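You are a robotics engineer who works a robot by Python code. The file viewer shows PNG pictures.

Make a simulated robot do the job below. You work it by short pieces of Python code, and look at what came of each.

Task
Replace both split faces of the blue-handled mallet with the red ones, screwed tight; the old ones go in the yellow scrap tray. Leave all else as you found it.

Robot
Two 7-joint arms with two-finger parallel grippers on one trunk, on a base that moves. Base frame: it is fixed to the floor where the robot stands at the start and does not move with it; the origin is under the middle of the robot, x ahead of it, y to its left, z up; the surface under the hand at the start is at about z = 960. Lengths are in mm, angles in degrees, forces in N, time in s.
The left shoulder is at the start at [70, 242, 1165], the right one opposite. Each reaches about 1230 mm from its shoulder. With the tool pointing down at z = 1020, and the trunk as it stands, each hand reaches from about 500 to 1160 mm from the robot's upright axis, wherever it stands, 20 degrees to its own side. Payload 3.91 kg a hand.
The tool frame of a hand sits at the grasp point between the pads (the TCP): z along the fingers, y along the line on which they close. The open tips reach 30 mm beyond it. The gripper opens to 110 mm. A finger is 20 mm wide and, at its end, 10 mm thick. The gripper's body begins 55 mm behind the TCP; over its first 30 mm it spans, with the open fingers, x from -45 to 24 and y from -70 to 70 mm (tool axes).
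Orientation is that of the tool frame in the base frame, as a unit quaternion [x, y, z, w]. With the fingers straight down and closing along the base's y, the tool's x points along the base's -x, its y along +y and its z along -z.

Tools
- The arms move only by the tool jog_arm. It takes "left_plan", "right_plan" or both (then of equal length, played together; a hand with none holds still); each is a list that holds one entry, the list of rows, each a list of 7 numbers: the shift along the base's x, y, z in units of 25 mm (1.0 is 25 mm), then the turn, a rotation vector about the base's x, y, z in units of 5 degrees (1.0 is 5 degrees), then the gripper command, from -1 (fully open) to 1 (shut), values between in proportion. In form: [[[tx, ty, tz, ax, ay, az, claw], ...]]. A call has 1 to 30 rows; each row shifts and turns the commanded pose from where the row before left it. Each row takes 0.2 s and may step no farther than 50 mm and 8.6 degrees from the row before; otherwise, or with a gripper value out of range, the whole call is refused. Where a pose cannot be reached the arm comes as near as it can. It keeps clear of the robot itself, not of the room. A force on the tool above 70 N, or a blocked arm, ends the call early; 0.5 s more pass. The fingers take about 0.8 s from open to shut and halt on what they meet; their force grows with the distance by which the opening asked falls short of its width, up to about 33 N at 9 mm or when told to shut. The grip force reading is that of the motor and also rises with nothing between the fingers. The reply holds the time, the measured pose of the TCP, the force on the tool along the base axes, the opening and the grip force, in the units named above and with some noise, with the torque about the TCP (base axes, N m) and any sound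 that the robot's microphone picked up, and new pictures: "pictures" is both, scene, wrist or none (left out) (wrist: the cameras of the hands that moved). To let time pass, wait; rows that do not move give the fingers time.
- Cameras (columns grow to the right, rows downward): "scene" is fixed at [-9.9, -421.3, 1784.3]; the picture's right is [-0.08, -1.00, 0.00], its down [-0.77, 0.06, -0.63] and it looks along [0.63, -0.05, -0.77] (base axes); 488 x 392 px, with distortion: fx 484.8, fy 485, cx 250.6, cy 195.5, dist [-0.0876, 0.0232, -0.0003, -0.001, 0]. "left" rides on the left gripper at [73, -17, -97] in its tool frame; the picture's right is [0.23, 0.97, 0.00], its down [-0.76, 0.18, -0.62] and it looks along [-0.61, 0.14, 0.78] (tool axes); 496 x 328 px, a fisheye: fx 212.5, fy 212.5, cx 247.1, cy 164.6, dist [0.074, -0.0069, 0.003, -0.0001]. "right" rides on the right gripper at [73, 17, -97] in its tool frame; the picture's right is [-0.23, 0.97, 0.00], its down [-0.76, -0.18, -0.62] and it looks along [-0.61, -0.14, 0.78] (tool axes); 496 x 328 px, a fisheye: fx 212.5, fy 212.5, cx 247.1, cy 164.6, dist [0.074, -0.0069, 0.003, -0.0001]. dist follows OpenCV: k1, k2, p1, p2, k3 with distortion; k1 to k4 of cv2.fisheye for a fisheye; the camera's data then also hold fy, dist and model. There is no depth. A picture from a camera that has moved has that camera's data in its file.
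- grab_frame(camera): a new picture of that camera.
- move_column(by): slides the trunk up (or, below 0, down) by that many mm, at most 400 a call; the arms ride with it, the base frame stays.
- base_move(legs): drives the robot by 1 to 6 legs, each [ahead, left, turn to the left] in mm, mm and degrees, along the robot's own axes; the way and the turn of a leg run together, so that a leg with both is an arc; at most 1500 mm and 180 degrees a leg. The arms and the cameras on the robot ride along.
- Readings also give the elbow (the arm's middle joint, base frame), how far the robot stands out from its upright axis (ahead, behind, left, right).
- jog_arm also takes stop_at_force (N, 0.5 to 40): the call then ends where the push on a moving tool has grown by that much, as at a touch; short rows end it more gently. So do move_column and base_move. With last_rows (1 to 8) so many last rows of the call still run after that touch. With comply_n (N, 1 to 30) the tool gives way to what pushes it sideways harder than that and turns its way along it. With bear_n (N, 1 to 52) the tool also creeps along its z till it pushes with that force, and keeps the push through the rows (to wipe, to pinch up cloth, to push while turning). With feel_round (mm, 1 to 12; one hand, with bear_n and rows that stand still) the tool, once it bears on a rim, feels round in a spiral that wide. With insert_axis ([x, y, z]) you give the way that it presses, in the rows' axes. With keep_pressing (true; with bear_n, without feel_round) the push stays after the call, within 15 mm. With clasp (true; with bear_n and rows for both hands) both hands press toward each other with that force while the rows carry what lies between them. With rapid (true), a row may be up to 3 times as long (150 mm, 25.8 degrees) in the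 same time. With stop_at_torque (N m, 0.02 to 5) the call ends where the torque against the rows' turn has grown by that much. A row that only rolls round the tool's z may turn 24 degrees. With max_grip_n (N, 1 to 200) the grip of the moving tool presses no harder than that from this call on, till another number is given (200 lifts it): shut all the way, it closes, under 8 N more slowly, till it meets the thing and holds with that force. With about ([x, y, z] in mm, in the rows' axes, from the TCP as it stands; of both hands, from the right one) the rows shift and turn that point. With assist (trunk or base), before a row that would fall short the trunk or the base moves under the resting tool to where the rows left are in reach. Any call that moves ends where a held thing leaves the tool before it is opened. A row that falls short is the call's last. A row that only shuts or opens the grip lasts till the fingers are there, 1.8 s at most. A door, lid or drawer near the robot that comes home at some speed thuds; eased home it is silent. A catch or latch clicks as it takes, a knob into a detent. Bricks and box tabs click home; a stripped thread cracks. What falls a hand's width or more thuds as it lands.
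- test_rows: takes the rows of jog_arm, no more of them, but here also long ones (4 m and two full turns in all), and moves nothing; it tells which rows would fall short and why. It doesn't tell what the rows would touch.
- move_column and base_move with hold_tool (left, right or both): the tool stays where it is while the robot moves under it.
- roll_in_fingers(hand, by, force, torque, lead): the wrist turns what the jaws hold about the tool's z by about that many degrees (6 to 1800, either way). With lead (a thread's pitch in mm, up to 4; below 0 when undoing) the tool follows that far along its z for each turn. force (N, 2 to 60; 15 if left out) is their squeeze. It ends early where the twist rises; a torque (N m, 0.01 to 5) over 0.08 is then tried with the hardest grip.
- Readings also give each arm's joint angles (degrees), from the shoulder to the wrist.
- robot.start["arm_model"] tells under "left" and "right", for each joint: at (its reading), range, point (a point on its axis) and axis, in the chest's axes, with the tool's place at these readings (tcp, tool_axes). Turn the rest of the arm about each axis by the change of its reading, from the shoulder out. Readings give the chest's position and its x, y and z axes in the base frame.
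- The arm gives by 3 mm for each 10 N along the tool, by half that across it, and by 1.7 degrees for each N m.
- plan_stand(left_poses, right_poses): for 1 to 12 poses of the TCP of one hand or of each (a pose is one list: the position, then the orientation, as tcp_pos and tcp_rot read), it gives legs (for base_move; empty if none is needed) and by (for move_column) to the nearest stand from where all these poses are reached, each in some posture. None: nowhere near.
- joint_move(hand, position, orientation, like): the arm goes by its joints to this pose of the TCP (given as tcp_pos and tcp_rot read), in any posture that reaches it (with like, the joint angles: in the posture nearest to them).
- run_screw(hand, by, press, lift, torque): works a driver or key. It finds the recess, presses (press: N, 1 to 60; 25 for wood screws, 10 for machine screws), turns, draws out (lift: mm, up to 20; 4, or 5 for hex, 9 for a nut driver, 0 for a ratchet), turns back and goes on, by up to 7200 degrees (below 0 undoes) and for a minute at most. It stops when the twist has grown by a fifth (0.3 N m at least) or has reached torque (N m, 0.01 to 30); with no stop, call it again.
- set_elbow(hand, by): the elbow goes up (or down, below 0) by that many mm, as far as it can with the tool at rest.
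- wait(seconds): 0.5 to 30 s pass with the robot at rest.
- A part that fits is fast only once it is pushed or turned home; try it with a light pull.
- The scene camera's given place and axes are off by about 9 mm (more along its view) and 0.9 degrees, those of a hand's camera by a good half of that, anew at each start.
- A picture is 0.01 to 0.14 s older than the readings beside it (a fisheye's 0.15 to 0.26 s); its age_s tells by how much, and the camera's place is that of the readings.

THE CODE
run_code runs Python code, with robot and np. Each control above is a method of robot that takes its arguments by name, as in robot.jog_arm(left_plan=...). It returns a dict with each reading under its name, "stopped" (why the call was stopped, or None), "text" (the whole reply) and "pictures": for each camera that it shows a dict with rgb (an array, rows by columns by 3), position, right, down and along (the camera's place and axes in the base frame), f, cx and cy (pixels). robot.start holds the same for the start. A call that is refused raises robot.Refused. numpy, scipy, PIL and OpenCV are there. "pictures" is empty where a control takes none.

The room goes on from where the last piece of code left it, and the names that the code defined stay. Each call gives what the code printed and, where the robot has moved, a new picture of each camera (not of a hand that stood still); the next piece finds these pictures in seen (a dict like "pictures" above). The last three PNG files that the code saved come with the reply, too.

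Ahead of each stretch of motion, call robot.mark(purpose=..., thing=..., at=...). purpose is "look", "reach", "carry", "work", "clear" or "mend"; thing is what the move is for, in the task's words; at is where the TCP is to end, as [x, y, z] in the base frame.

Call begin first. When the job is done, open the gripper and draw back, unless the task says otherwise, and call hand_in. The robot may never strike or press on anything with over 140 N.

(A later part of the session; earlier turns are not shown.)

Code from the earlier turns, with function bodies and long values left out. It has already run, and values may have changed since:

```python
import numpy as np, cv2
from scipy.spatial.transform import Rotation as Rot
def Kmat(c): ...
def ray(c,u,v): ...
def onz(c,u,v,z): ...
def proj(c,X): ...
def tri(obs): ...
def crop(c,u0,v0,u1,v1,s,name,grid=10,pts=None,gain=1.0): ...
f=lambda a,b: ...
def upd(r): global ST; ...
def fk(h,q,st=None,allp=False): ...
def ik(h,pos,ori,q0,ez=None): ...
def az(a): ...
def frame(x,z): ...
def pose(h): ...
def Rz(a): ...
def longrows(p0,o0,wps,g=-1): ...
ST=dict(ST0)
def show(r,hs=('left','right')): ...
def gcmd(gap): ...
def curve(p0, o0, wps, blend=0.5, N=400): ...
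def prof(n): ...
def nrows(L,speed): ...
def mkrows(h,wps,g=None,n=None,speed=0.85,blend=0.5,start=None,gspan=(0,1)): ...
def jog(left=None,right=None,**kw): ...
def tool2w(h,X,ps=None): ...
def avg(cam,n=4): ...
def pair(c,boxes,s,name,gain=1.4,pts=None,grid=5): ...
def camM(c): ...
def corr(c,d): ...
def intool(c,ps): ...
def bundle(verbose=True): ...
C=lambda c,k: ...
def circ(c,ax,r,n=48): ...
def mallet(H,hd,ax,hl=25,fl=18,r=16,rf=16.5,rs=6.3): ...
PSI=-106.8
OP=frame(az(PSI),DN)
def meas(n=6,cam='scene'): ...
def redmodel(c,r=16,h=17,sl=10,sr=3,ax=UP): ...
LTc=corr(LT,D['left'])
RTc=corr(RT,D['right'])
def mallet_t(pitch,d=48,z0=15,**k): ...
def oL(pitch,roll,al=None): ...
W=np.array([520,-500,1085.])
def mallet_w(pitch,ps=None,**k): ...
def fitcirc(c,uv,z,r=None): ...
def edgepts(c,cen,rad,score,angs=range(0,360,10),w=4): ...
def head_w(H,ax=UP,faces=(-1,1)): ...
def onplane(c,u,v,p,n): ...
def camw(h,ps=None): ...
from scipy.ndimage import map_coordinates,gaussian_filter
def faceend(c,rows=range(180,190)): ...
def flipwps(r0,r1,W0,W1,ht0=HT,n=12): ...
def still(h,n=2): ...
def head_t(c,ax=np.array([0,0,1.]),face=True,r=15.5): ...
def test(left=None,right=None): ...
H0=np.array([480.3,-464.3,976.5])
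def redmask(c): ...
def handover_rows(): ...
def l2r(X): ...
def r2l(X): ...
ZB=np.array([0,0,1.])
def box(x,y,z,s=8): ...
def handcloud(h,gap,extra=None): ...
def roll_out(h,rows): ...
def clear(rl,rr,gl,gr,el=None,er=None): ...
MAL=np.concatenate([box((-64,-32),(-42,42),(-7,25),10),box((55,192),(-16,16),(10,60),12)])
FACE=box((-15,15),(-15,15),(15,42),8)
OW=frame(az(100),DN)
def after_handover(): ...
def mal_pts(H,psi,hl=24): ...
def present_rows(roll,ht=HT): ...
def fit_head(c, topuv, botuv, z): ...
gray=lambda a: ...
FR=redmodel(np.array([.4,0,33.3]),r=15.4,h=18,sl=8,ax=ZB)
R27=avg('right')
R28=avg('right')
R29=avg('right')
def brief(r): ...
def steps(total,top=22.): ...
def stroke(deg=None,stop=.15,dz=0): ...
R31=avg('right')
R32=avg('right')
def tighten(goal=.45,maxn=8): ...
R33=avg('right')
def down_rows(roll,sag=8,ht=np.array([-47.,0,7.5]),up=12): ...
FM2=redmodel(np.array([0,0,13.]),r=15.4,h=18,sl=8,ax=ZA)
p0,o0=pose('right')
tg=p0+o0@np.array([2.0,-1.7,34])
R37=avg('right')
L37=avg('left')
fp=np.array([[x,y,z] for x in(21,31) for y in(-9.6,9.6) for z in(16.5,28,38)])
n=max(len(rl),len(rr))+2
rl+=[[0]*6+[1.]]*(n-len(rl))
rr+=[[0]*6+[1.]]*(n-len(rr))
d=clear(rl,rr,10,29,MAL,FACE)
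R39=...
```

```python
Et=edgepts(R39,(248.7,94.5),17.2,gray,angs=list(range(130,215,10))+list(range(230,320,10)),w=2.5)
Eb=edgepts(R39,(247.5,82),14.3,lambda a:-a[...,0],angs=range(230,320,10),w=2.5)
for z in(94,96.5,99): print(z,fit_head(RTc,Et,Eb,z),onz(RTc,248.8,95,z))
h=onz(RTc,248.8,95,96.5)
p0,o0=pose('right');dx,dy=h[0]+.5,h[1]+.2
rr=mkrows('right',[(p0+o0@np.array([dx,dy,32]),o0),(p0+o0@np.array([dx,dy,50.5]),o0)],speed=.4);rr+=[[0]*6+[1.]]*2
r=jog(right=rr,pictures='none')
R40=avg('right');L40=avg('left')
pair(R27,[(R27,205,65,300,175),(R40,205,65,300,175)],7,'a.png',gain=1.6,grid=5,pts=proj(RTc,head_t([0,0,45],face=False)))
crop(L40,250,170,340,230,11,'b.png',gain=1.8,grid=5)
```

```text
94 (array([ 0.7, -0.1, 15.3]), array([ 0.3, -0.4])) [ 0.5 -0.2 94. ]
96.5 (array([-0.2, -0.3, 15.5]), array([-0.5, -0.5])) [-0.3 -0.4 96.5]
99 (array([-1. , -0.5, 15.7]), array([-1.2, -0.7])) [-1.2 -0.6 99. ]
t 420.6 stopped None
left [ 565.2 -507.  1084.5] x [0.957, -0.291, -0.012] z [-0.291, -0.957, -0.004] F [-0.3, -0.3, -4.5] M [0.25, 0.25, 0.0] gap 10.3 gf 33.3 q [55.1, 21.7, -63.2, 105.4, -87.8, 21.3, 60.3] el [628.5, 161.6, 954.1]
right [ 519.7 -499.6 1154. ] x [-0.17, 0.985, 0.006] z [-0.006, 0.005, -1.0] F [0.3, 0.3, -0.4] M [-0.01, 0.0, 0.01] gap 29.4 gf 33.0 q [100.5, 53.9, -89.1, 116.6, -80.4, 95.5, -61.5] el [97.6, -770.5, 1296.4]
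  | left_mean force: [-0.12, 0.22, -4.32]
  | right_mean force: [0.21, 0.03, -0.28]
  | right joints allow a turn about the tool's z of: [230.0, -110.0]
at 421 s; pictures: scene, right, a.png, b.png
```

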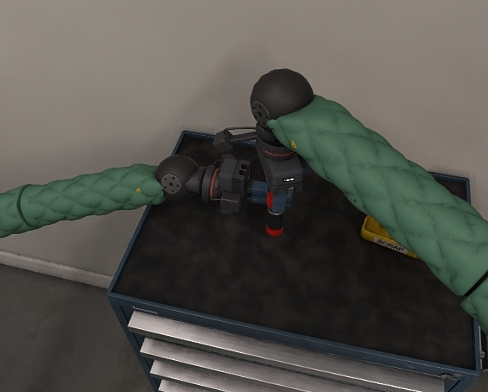

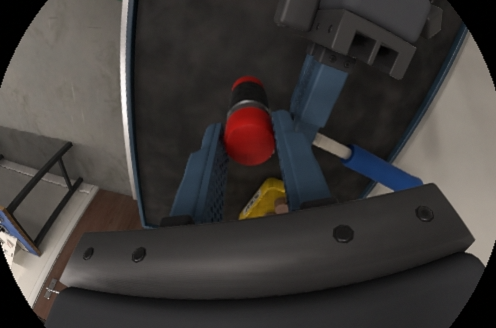

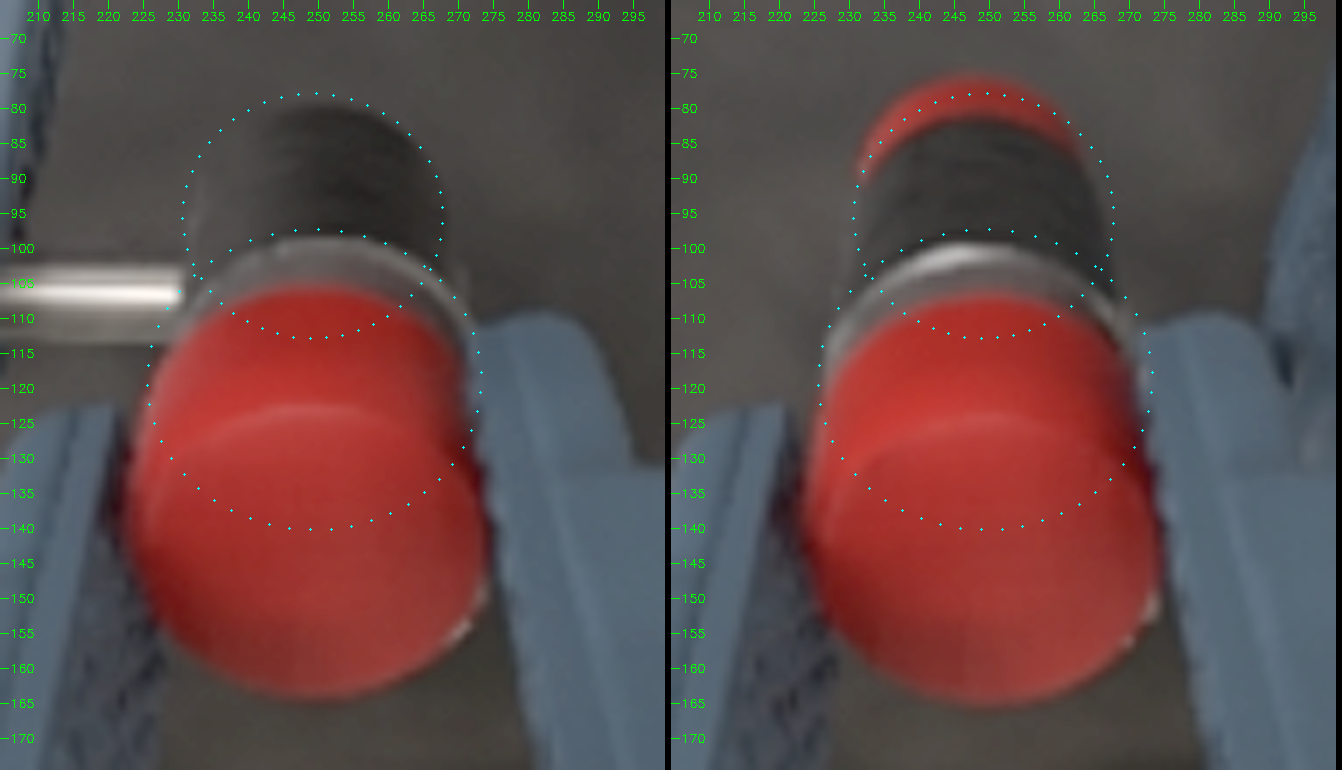

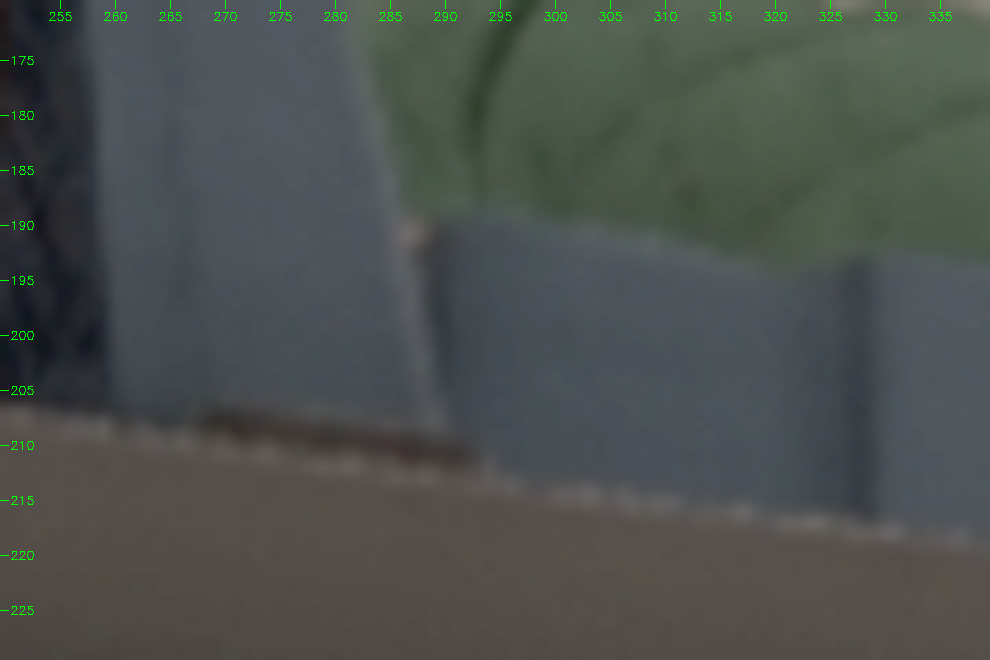

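```python
robot.mark(purpose='work',thing='second red face',at=[519.5,-499.6,1141])
p0,o0=pose('right');d=o0@np.array([-.3,-.2,1])/25
r=jog(right=[[*d,0,0,0,1]]+[[0,0,-.08,0,0,0,1]]*7,stop_at_force=3,pictures='none')
r=show(robot.wait(seconds=.5))
R41=avg('right')
pair(R27,[(R28,205,65,300,175),(R41,205,65,300,175)],7,'a.png',gain=1.6,grid=5)
```

```text
t 422.6 stopped stopped in row 7 (right hand): the force on the tool changed by as much as was asked; the commanded pose now lies on the row's line, as far along as the tool got
left [ 565.4 -506.4 1084.5] x [0.956, -0.292, -0.011] z [-0.292, -0.956, -0.004] F [-0.1, 0.9, -4.8] M [0.2, 0.21, -0.03] gap 10.3 gf 33.1 q [55.0, 21.8, -63.1, 105.4, -87.5, 21.4, 59.9] el [628.8, 163.9, 953.2]
right [ 518.1 -500.7 1145.2] x [-0.17, 0.985, 0.005] z [-0.005, 0.004, -1.0] F [-0.1, -1.3, -0.2] M [-0.01, 0.01, -0.04] gap 29.4 gf 33.5 q [99.8, 54.1, -89.3, 116.8, -81.2, 95.0, -61.6] el [95.5, -770.6, 1292.0]
  | right joints allow a turn about the tool's z of: [230.0, -110.0]
  | stopped in row 7 (right hand): the force on the tool changed by as much as was asked; the commanded pose now lies on the row's line, as far along as the tool got
t 423.1 stopped None
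left [ 565.4 -506.4 1084.5] x [0.957, -0.291, -0.009] z [-0.291, -0.957, -0.004] F [-0.8, 0.8, -4.4] M [0.22, 0.2, -0.04] gap 10.3 gf 32.7 q [55.0, 21.8, -63.1, 105.4, -87.6, 21.3, 60.0] el [628.8, 163.9, 953.2]
right [ 518.1 -500.7 1145.1] x [-0.17, 0.985, 0.005] z [-0.005, 0.004, -1.0] F [-0.1, -0.3, 0.7] M [-0.05, 0.02, -0.01] gap 29.4 gf 33.2 q [99.8, 54.1, -89.3, 116.9, -81.2, 95.0, -61.6] el [95.5, -770.6, 1292.0]
  | left_mean force: [-0.11, 0.55, -4.85]
  | right_mean force: [0.14, -0.35, 0.02]
at 423 s; pictures: scene, right, a.png
```

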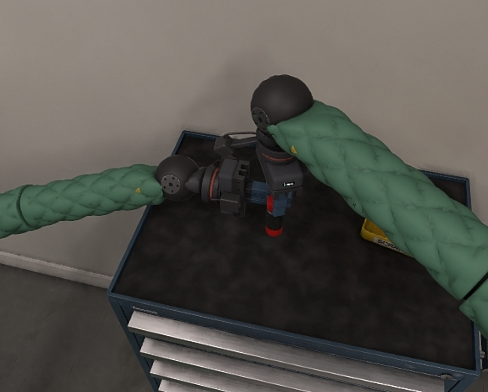

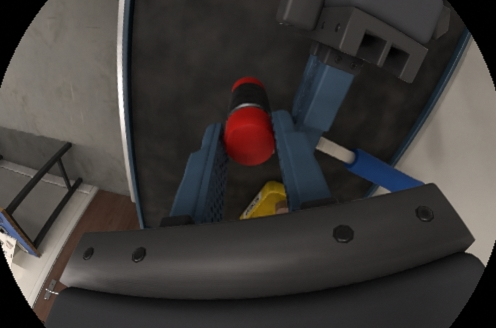

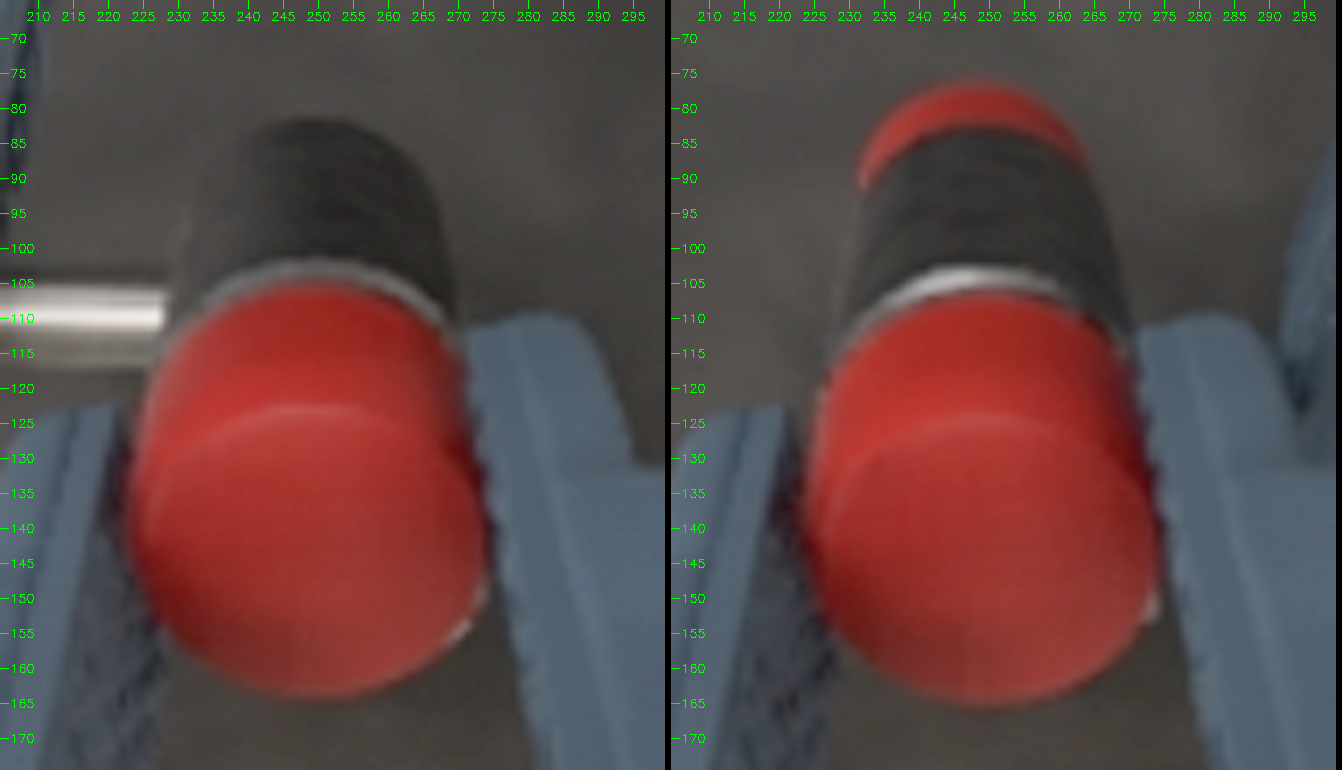

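```python
rr=[[0,0,0,0,0,0,1]]+[[0,0,0,0,0,-a,1] for a in [1,2]+[3]*12+[2,1]]
r=jog(right=rr,bear_n=4,stop_at_torque=.25,pictures='none')
if not r['stopped']:
    r=jog(right=[[0,0,.04,0,0,0,1]]*4+[[0]*6+[1]]*2,stop_at_force=7,pictures='none')
R42=avg('right')
pair(R27,[(R29,205,65,300,175),(R42,205,65,300,175)],7,'a.png',gain=1.6,grid=5)
```

```text
t 427.0 stopped None
left [ 565.6 -506.  1084. ] x [0.956, -0.294, -0.0] z [-0.294, -0.956, -0.003] F [0.8, 3.7, -8.3] M [0.05, -0.07, -0.14] gap 10.3 gf 33.4 q [54.8, 21.7, -62.9, 105.3, -87.1, 21.6, 58.8] el [627.3, 166.1, 951.6]
right [ 519.2 -500.9 1144. ] x [-0.344, -0.939, -0.002] z [-0.002, 0.003, -1.0] F [-1.5, -2.2, 3.6] M [-0.06, 0.2, 0.0] gap 29.4 gf 33.4 q [100.7, 54.2, -90.5, 117.0, -81.1, 94.2, 148.3] el [93.8, -771.1, 1301.0]
  | right joints allow a turn about the tool's z of: [20.0, -320.0]
t 428.3 stopped None
left [ 565.3 -505.2 1085.4] x [0.956, -0.295, -0.004] z [-0.295, -0.956, -0.001] F [0.9, 3.4, -3.3] M [0.08, 0.19, -0.14] gap 10.3 gf 33.2 q [54.8, 21.8, -62.8, 105.4, -86.9, 21.6, 59.0] el [627.3, 166.1, 951.6]
right [ 519.9 -499.5 1144.9] x [-0.345, -0.938, 0.0] z [-0.009, 0.003, -1.0] F [-1.0, -3.1, -1.7] M [-0.08, 0.19, 0.02] gap 29.4 gf 33.6 q [100.8, 54.0, -90.5, 116.7, -80.8, 94.6, 148.4] el [95.8, -769.7, 1298.0]
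  | left_mean force: [1.6, 3.56, -3.3]
  | right_mean force: [-1.2, -3.59, -1.24]
  | right joints allow a turn about the tool's z of: [20.0, -320.0]
at 428 s; pictures: scene, right, a.png
```

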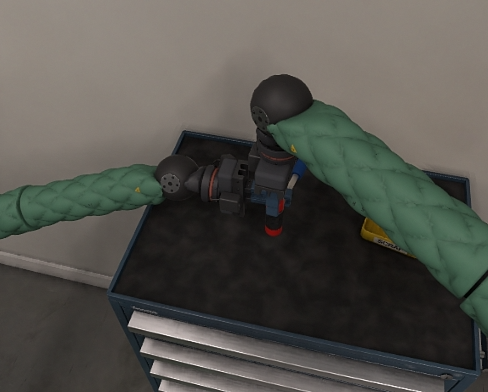

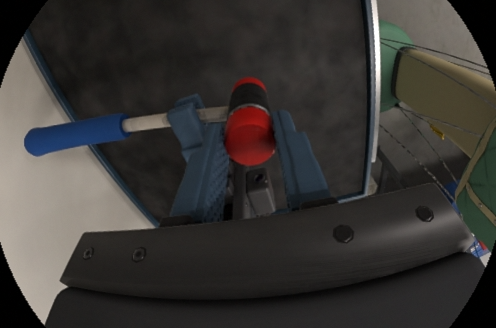

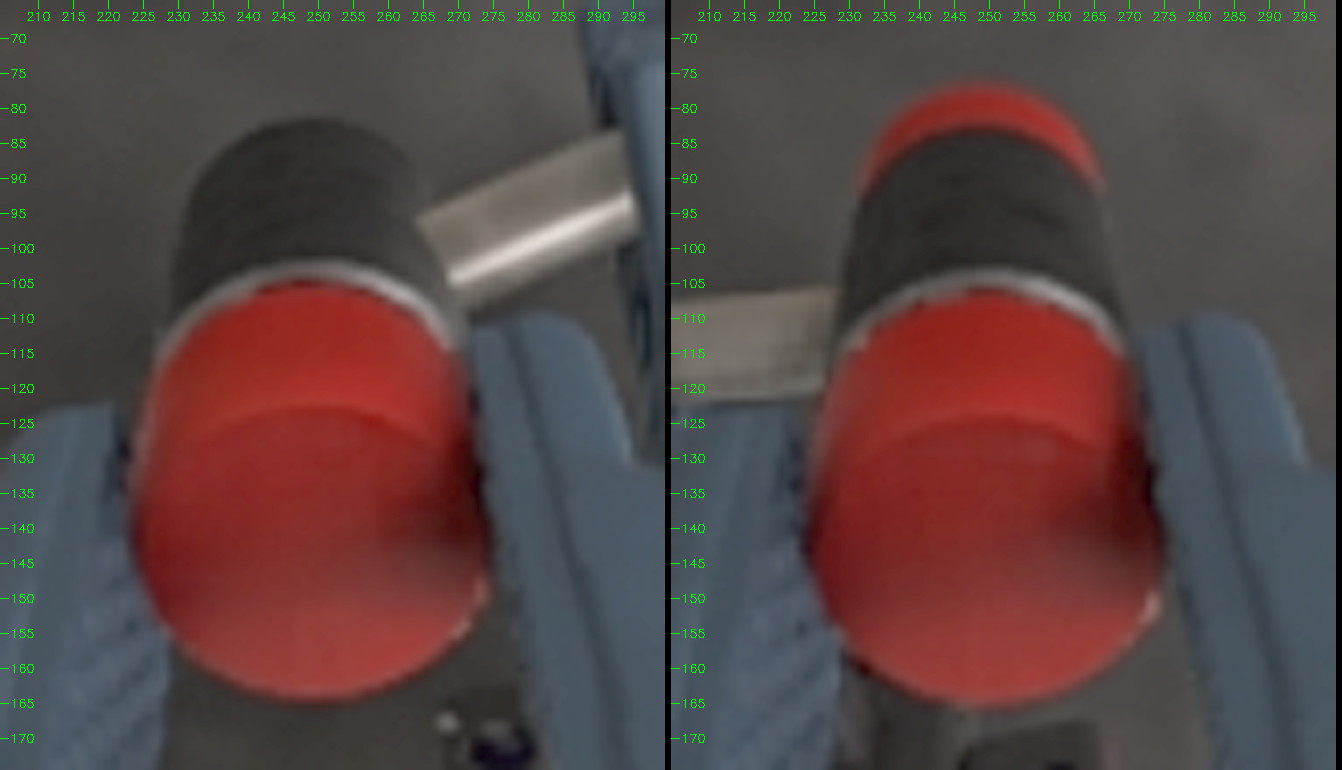

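```python
r=jog(right=[[-.008,-.024,.04,0,0,0,1],[-.004,-.012,.04,0,0,0,1]]+[[0]*6+[1]]*2,stop_at_force=5,pictures='none')
```

```text
t 429.6 stopped stopped in row 4 (right hand): the force on the tool changed by as much as was asked; the commanded pose now lies on the row's line, as far along as the tool got
left [ 564.2 -506.5 1085.2] x [0.956, -0.292, -0.004] z [-0.292, -0.956, -0.001] F [-0.4, -0.6, -3.5] M [0.27, 0.25, 0.01] gap 10.3 gf 32.6 q [54.9, 21.8, -63.0, 105.4, -87.4, 21.3, 59.6] el [627.1, 161.3, 952.2]
right [ 518.1 -501.2 1145.6] x [-0.344, -0.939, -0.001] z [-0.011, 0.005, -1.0] F [-0.7, -0.1, -1.0] M [-0.05, 0.1, -0.02] gap 29.4 gf 33.0 q [100.7, 54.1, -90.4, 116.7, -80.5, 94.7, 148.1] el [95.5, -770.2, 1297.7]
  | left_mean force: [-1.26, 0.71, 0.42]
  | right_mean force: [0.7, -0.97, -4.9]
  | right joints allow a turn about the tool's z of: [20.0, -320.0]
  | stopped in row 4 (right hand): the force on the tool changed by as much as was asked; the commanded pose now lies on the row's line, as far along as the tool got
at 430 s; pictures: scene
```

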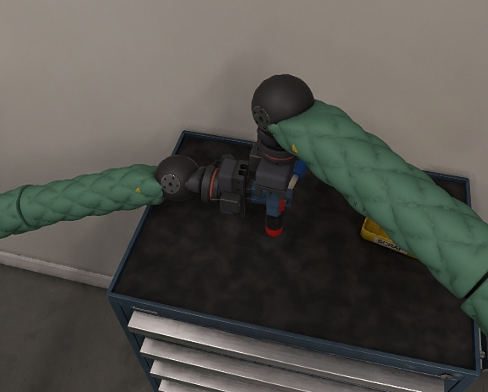

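```python
for i in range(4):
    r,done=stroke(dz=-1.2 if i==0 else 0)
    if done: break
R43=avg('right')
pair(R27,[(R42,205,65,300,175),(R43,205,65,300,175)],7,'a.png',gain=1.6,grid=5)
```

```text
t 434.0 z [518.0, -502.8, 1144.8] F [0.0, 2.0, 0.7] Mz 0.02 gap 29.6 j7 -149.3 | L [564.1, -506.8, 1085.2] [0.25, 0.29, 0.03] None []
  t 437.6 z [518.7, -501.7, 1142.5] F [0.4, 0.7, 3.0] Mz 0.04 gap 29.6 j7 150.3 | L [563.9, -507.5, 1084.5] [0.27, 0.22, -0.03] None []
  t 442.3 z [518.0, -501.3, 1143.2] F [1.2, 0.1, 0.2] Mz -0.02 gap 29.7 j7 -149.5 | L [564.3, -506.3, 1085.6] [0.25, 0.26, 0.01] None []
  t 445.8 z [518.1, -501.5, 1141.4] F [0.9, 0.4, 0.9] Mz 0.0 gap 29.7 j7 149.9 | L [564.3, -506.8, 1085.4] [0.24, 0.12, 0.02] None []
  t 450.7 z [518.5, -501.5, 1141.8] F [-1.5, 0.6, 0.0] Mz 0.03 gap 29.6 j7 -149.5 | L [564.6, -506.6, 1085.8] [0.27, 0.19, 0.06] None []
  t 454.1 z [518.9, -502.0, 1141.8] F [0.3, 1.4, 2.8] Mz 0.01 gap 29.6 j7 149.9 | L [564.2, -506.7, 1085.6] [0.25, 0.13, 0.03] None []
  t 459.0 z [517.6, -501.8, 1140.0] F [-0.1, 0.6, -0.4] Mz 0.04 gap 29.7 j7 -149.4 | L [564.9, -506.2, 1086.0] [0.19, 0.15, 0.03] None []
  t 460.2 z [520.0, -501.1, 1141.5] F [-0.7, 1.1, 0.5] Mz -0.07 gap 29.8 j7 -115.4 | L [564.8, -506.6, 1087.1] [0.18, 0.35, 0.06] stopped in row 3 (right hand): the torque grew by the amount asked; the commanded pose is now the measured one []
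at 460 s; pictures: scene, right, a.png
```

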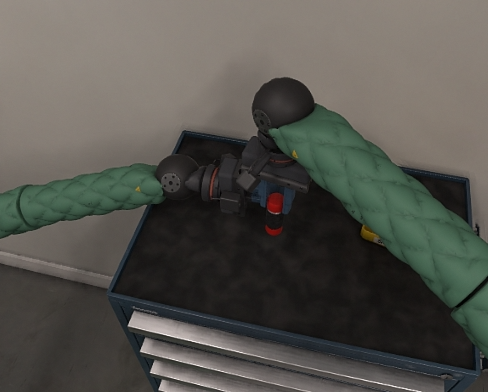

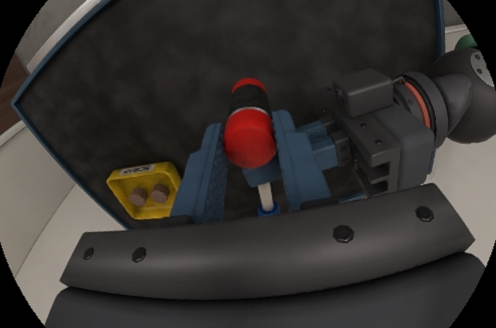

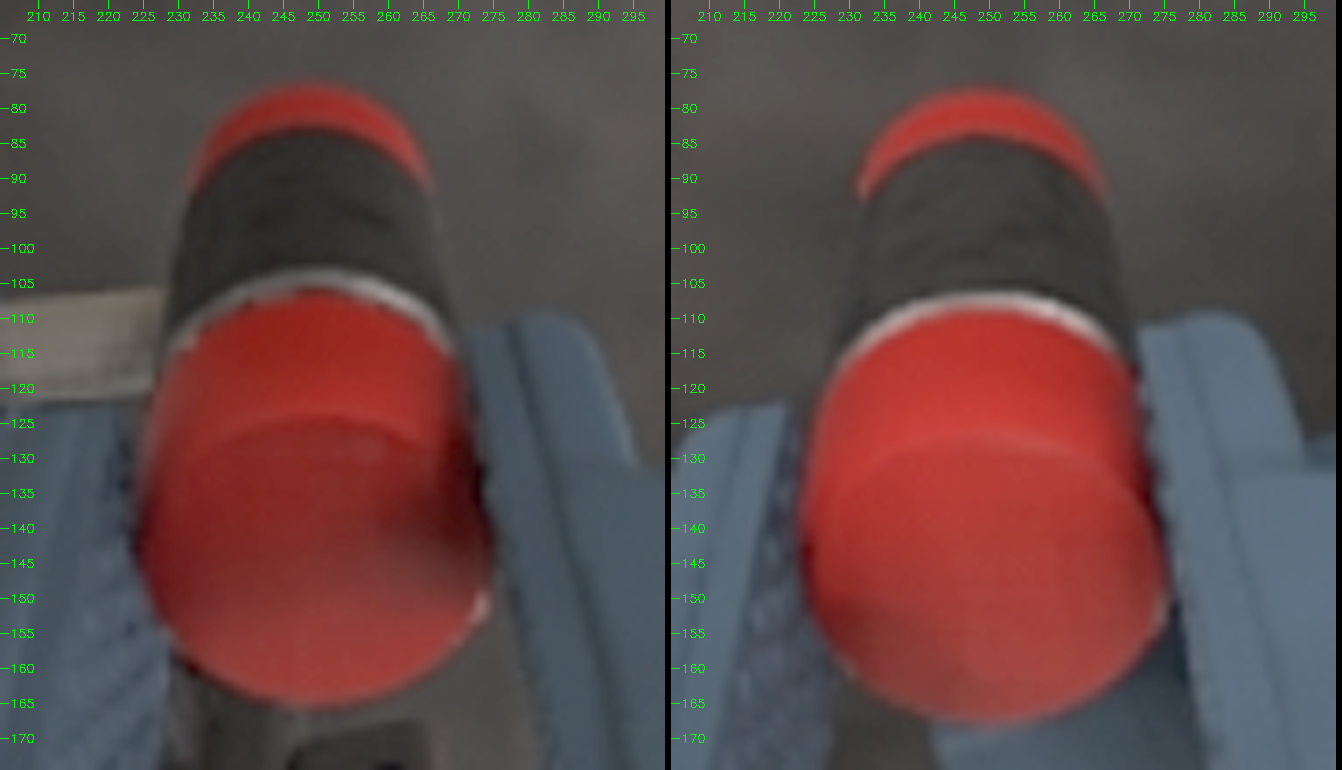

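```python
def vprof(c,u0=245,u1=254):
    a=c['rgb'][:,u0:u1].astype(float).mean(1);v=np.arange(70,175,.05)
    return v,np.stack([map_coordinates(a[:,k],[v],order=3) for k in range(3)],1)
import matplotlib;matplotlib.use('Agg')
```

```text
Traceback (most recent call last):
  File "code80", line 5, in <module>
    import matplotlib;matplotlib.use('Agg')
    ^^^^^^^^^^^^^^^^^
ModuleNotFoundError: No module named 'matplotlib'
at 460 s; pictures: none, as the robot has not moved
```

```python
for n,c in dict(R28=R28,R29=R29,R31=R31,R32=R32,R33=R33,R41=R41,R42=R42,R43=R43).items():
    a=c['rgb'][:,246:253].astype(float).mean(1)
    print(n,'G',a[99:113,1].round().astype(int).tolist(),'R-G',(a[99:113,0]-a[99:113,1]).round().astype(int).tolist())
pair(R27,[(R32,220,92,280,125),(R43,220,92,280,125)],11,'a.png',gain=1.3,grid=5)
pair(R27,[(R31,220,92,280,125),(R33,220,92,280,125)],11,'b.png',gain=1.3,grid=5)
S43=avg('scene',8);L43=avg('left')
pair(R27,[(S43,255,185,295,245),(L43,260,170,320,230)],12,'c.png',gain=1.5,grid=5)
```

```text
R28 G [16, 15, 19, 40, 52, 42, 30, 24, 17, 14, 14, 14, 14, 14] R-G [1, 1, 1, 2, 4, 16, 40, 69, 90, 98, 100, 100, 102, 103]
R29 G [18, 16, 17, 38, 53, 39, 17, 19, 16, 14, 14, 13, 14, 14] R-G [1, 1, 2, 2, 5, 17, 43, 72, 92, 98, 99, 99, 99, 99]
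R31 G [19, 18, 19, 40, 53, 45, 27, 16, 13, 13, 13, 14, 14, 14] R-G [2, 1, 1, 4, 18, 44, 74, 93, 100, 101, 100, 100, 99, 99]
R32 G [47, 50, 50, 49, 46, 42, 54, 79, 61, 34, 27, 26, 26, 25] R-G [3, 3, 3, 3, 3, 3, 11, 30, 59, 85, 100, 105, 107, 108]
R33 G [40, 40, 41, 39, 38, 52, 69, 53, 30, 24, 25, 24, 24, 23] R-G [2, 2, 2, 2, 4, 11, 30, 59, 85, 100, 107, 109, 111, 112]
R41 G [19, 20, 17, 23, 69, 113, 93, 43, 30, 21, 16, 15, 15, 15] R-G [1, 1, 1, 1, 2, 3, 12, 34, 66, 92, 105, 107, 108, 108]
R42 G [17, 16, 16, 16, 34, 52, 47, 23, 19, 15, 12, 12, 12, 12] R-G [1, 1, 1, 1, 1, 4, 12, 33, 62, 84, 93, 95, 95, 96]
R43 G [26, 25, 24, 27, 29, 28, 25, 42, 89, 82, 47, 25, 22, 21] R-G [1, 2, 1, 1, 1, 1, 1, 3, 14, 43, 83, 115, 128, 131]
at 460 s; pictures: a.png, b.png, c.png
```

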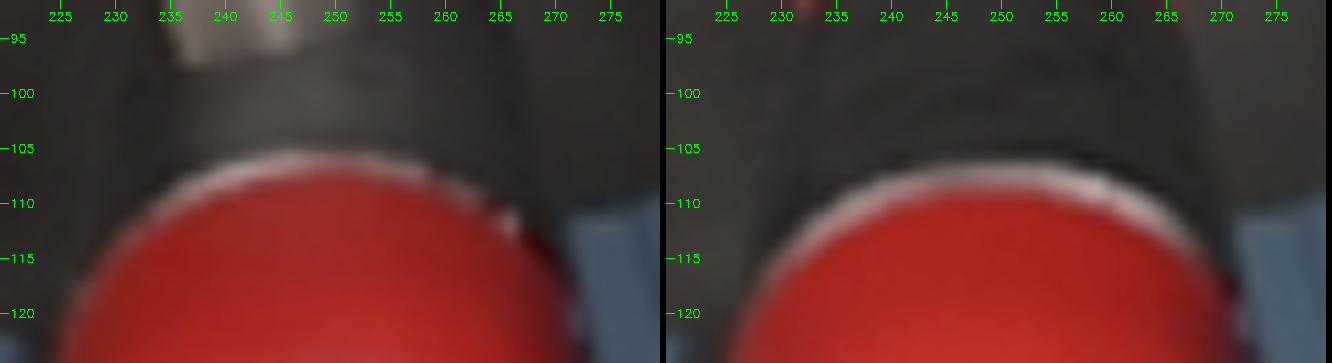

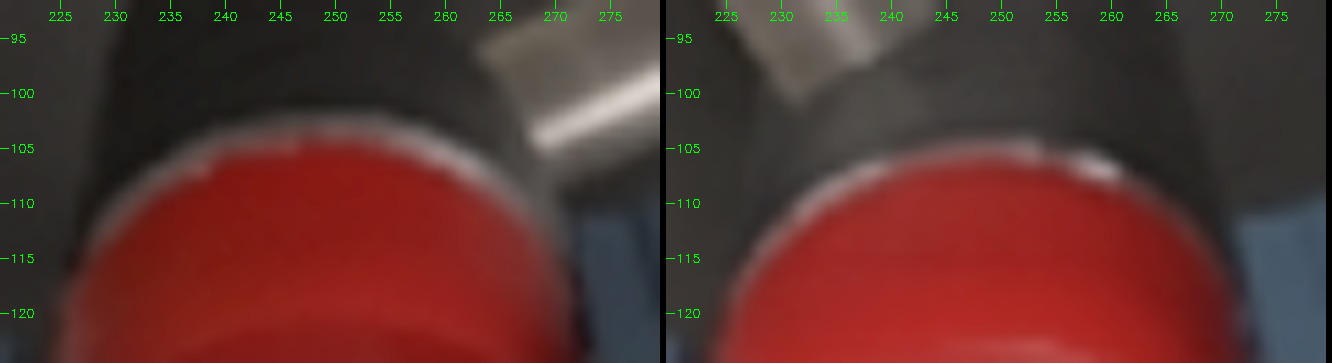

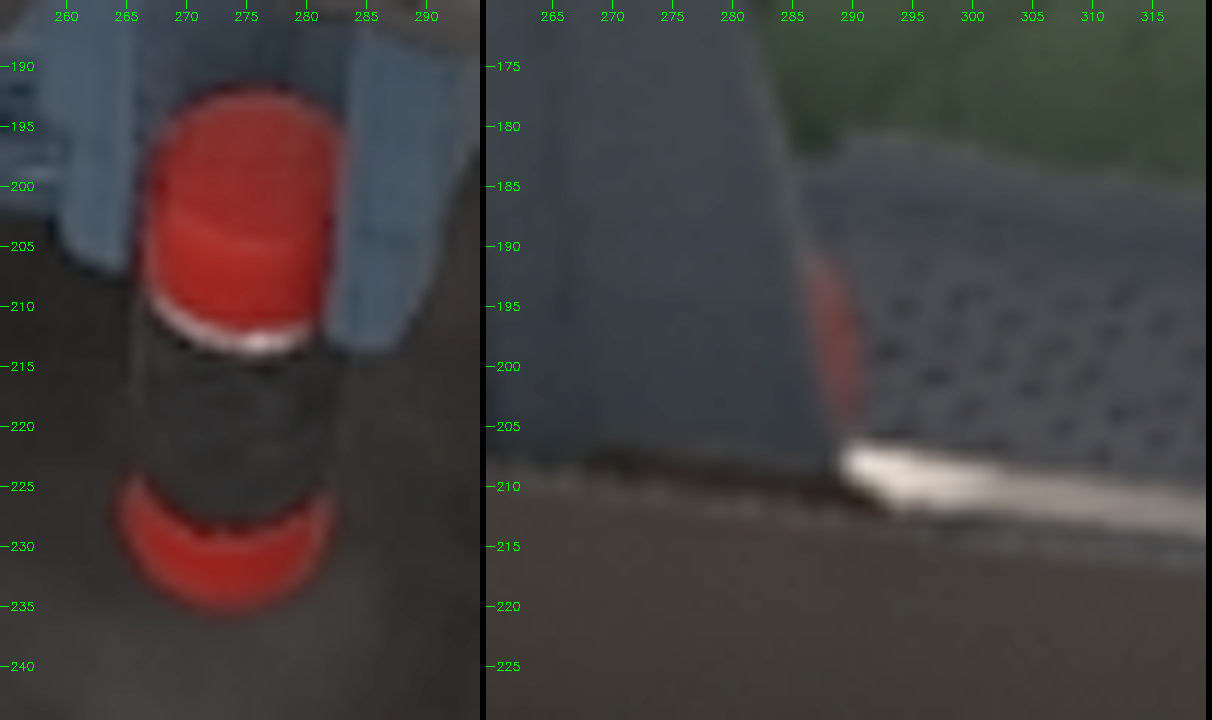

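```python
go=gcmd(42);back=ST['right_joint angles'][6]+162;s=steps(back)
rows=[[0]*6+[go]]+[[-.4/25/len(s),0,float(2.5/25/len(s)),0,0,float(a/5),go] for a in s]+[[0]*6+[go],[0]*6+[1.]]
r=brief(robot.jog_arm(right_plan=[rows]))
R44=avg('right')
if r['right_finger_gap']<30:
    rows=[[0,0,float(-a/360/25),0,0,float(-a/5),1.] for a in steps(260,top=16)]
    r=brief(robot.jog_arm(right_plan=[rows],stop_at_torque=.2))
R45=avg('right')
def rim(c):
    a=c['rgb'][:,246:253].astype(float).mean(1)
    print('G',a[99:113,1].round().astype(int).tolist(),'R-G',(a[99:113,0]-a[99:113,1]).round().astype(int).tolist())
rim(R44);rim(R45)
pair(R27,[(R44,220,92,280,125),(R45,220,92,280,125)],11,'a.png',gain=1.3,grid=5)
```

```text
t 462.9 z [518.4, -501.1, 1143.6] F [0.8, 0.8, -0.4] Mz 0.07 gap 29.8 j7 -161.8 | L [564.2, -506.4, 1085.2] [0.17, 0.23, 0.0] None []
  t 466.9 z [518.4, -501.2, 1143.1] F [2.5, 1.3, -0.5] Mz 0.04 gap 29.8 j7 97.7 | L [564.2, -506.3, 1085.5] [0.01, 0.22, 0.01] None []
G [21, 19, 19, 19, 18, 23, 61, 113, 85, 37, 17, 17, 17, 17] R-G [1, 1, 1, 1, 1, 2, 7, 21, 48, 80, 102, 111, 112, 113]
G [17, 17, 18, 19, 16, 15, 27, 53, 45, 22, 13, 12, 12, 13] R-G [2, 2, 1, 1, 1, 2, 6, 17, 37, 58, 72, 76, 77, 77]
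at 467 s; pictures: scene, right, a.png
```

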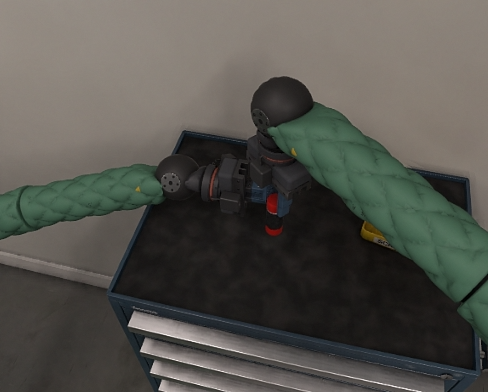

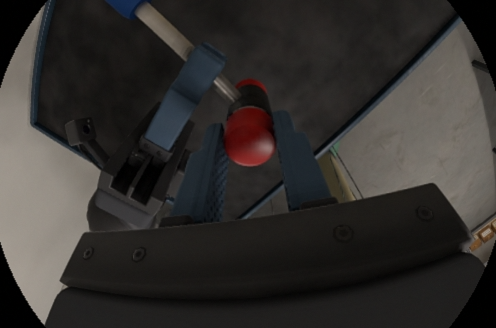

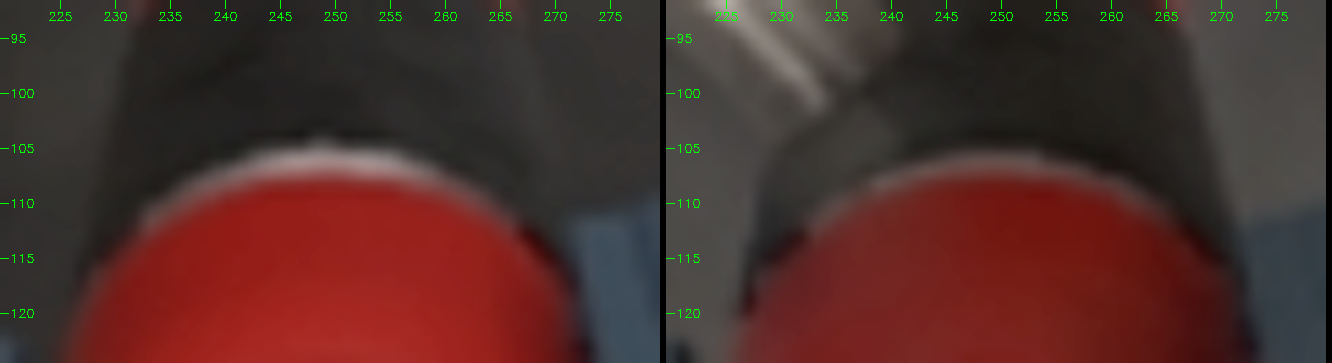

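```python
for i in range(7):
    m=ST['right_moment'][2];a=14 if m<.2 else 9
    if ST['right_joint angles'][6]+a>169: print('wrist at its end');break
    r=brief(robot.jog_arm(right_plan=[[[0,0,0,0,0,-a/2/5,1.]]*2]))
    if r['right_moment'][2]>.48 or r['stopped']: break
R46=avg('right');rim(R46)
pair(R27,[(R45,60,0,300,175),(R46,60,0,300,175)],3,'a.png',gain=1.4,grid=20)
```

```text
t 467.7 z [519.3, -500.0, 1141.9] F [1.2, 0.2, 0.9] Mz 0.09 gap 29.8 j7 111.5 | L [566.0, -506.1, 1086.7] [0.21, 0.27, -0.05] None []
  t 468.5 z [517.9, -499.6, 1142.6] F [1.6, 0.4, -0.2] Mz 0.26 gap 29.8 j7 125.4 | L [564.1, -505.9, 1086.9] [0.09, 0.26, -0.25] None []
  t 469.4 z [517.9, -500.3, 1144.5] F [1.2, 1.0, -0.7] Mz 0.29 gap 29.8 j7 133.9 | L [564.6, -506.2, 1087.0] [0.13, 0.32, -0.22] None []
  t 470.2 z [518.2, -499.9, 1143.4] F [3.7, 3.5, -0.3] Mz 0.47 gap 29.8 j7 142.8 | L [563.7, -507.0, 1086.1] [0.35, 0.33, -0.27] None []
  t 471.0 z [518.2, -499.6, 1143.2] F [4.8, 4.0, -0.3] Mz 0.37 gap 29.6 j7 152.0 | L [563.7, -506.8, 1086.2] [0.45, 0.35, -0.22] None []
  t 471.7 z [519.9, -499.0, 1143.8] F [4.1, 5.0, -1.1] Mz 0.47 gap 29.5 j7 161.1 | L [563.2, -507.2, 1089.2] [0.38, 0.41, -0.22] None []
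wrist at its end
G [23, 24, 24, 23, 22, 23, 23, 23, 20, 20, 32, 32, 24, 18] R-G [3, 1, 1, 1, 1, 1, 1, 0, 2, 7, 25, 52, 78, 91]
at 472 s; pictures: scene, right, a.png
```

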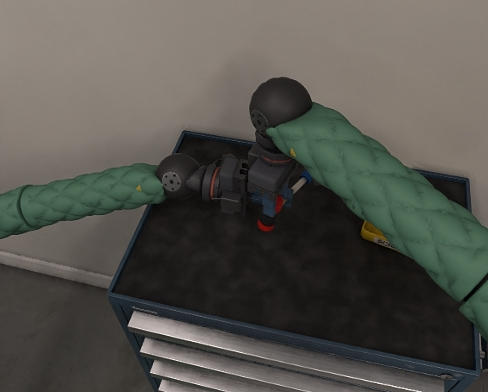

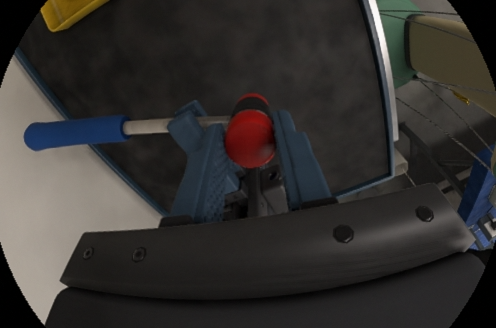

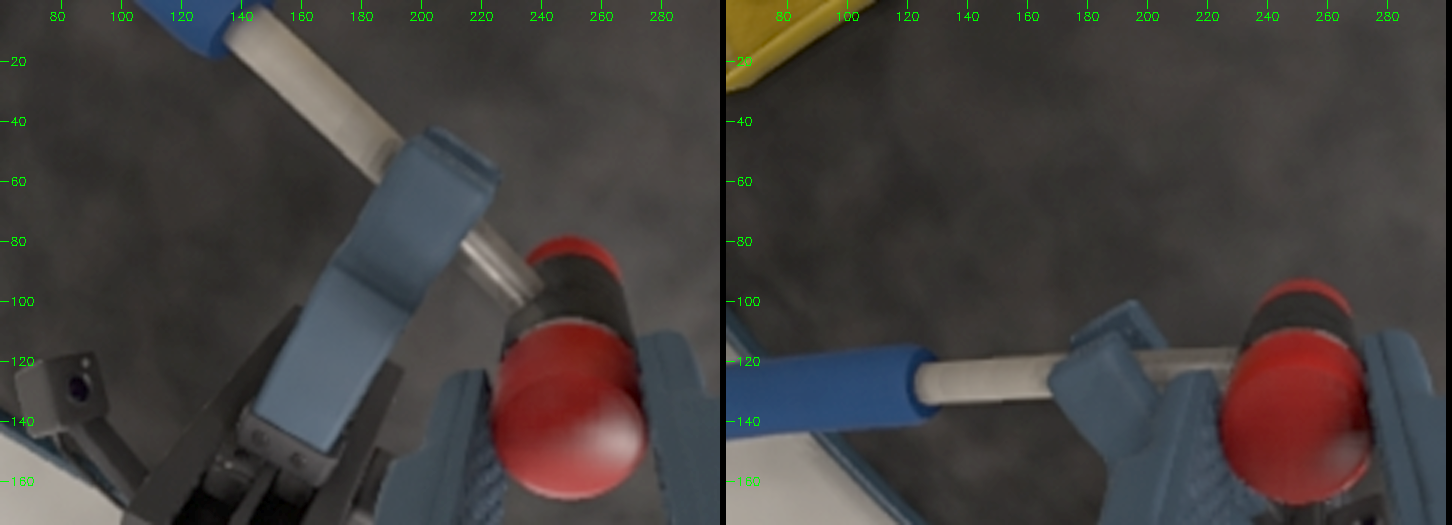

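```python
L46=avg('left');S46=avg('scene',8)
def mal_general(sh,pitch,roll,d=47):
    # sh: shaft point at the middle of the pads (left tool frame)
    hd=np.array([np.cos(np.radians(pitch)),0,np.sin(np.radians(pitch))]);H=np.array(sh,float)-d*hd
    ax=Rot.from_rotvec(hd*np.radians(roll)).apply([0,1,0])
    pts=[circ(H+s*24*ax,ax,16) for s in(-1,1)]+[circ(H+s*41*ax,ax,15.2) for s in(-1,1)]+[circ(H+hd*k,hd,6,12) for k in(16,40,70,103)]+[circ(H+hd*104,hd,11,24),circ(H+hd*236,hd,15,24)]
    return np.concatenate(pts),H,hd,ax
pl,ol=pose('left');RW=camw('right')
for n,(u,v) in dict(s1=(126,127),s2=(165,125),s3=(215,121)).items(): print(n,ol.T@(onz(RW,u,v,pl[2])-pl))
print('upper face',ol.T@(tool2w('right',[0,0,25])[0]-pl))
M,H,hd,ax=mal_general([0,0,19],28,-12);print(H,ax)
crop(R46,10,60,310,190,5,'a.png',gain=1.5,grid=20,pts=proj(RW,tool2w('left',M)))
crop(L46,140,0,340,230,5,'b.png',gain=1.6,grid=20,pts=proj(LTc,M))
crop(S46,215,130,345,250,8,'c.png',gain=1.4,grid=20,pts=proj(C(S46,'scene'),tool2w('left',M)))
```

```text
s1 [49.2  0.8 44.4]
s2 [17.9  0.3 28.2]
s3 [-18.3  -0.2  11.9]
upper face [-43.9  29.    5.1]
[-41.5   0.   -3.1] [ 0.1  1.  -0.2]
at 472 s; pictures: a.png, b.png, c.png
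```

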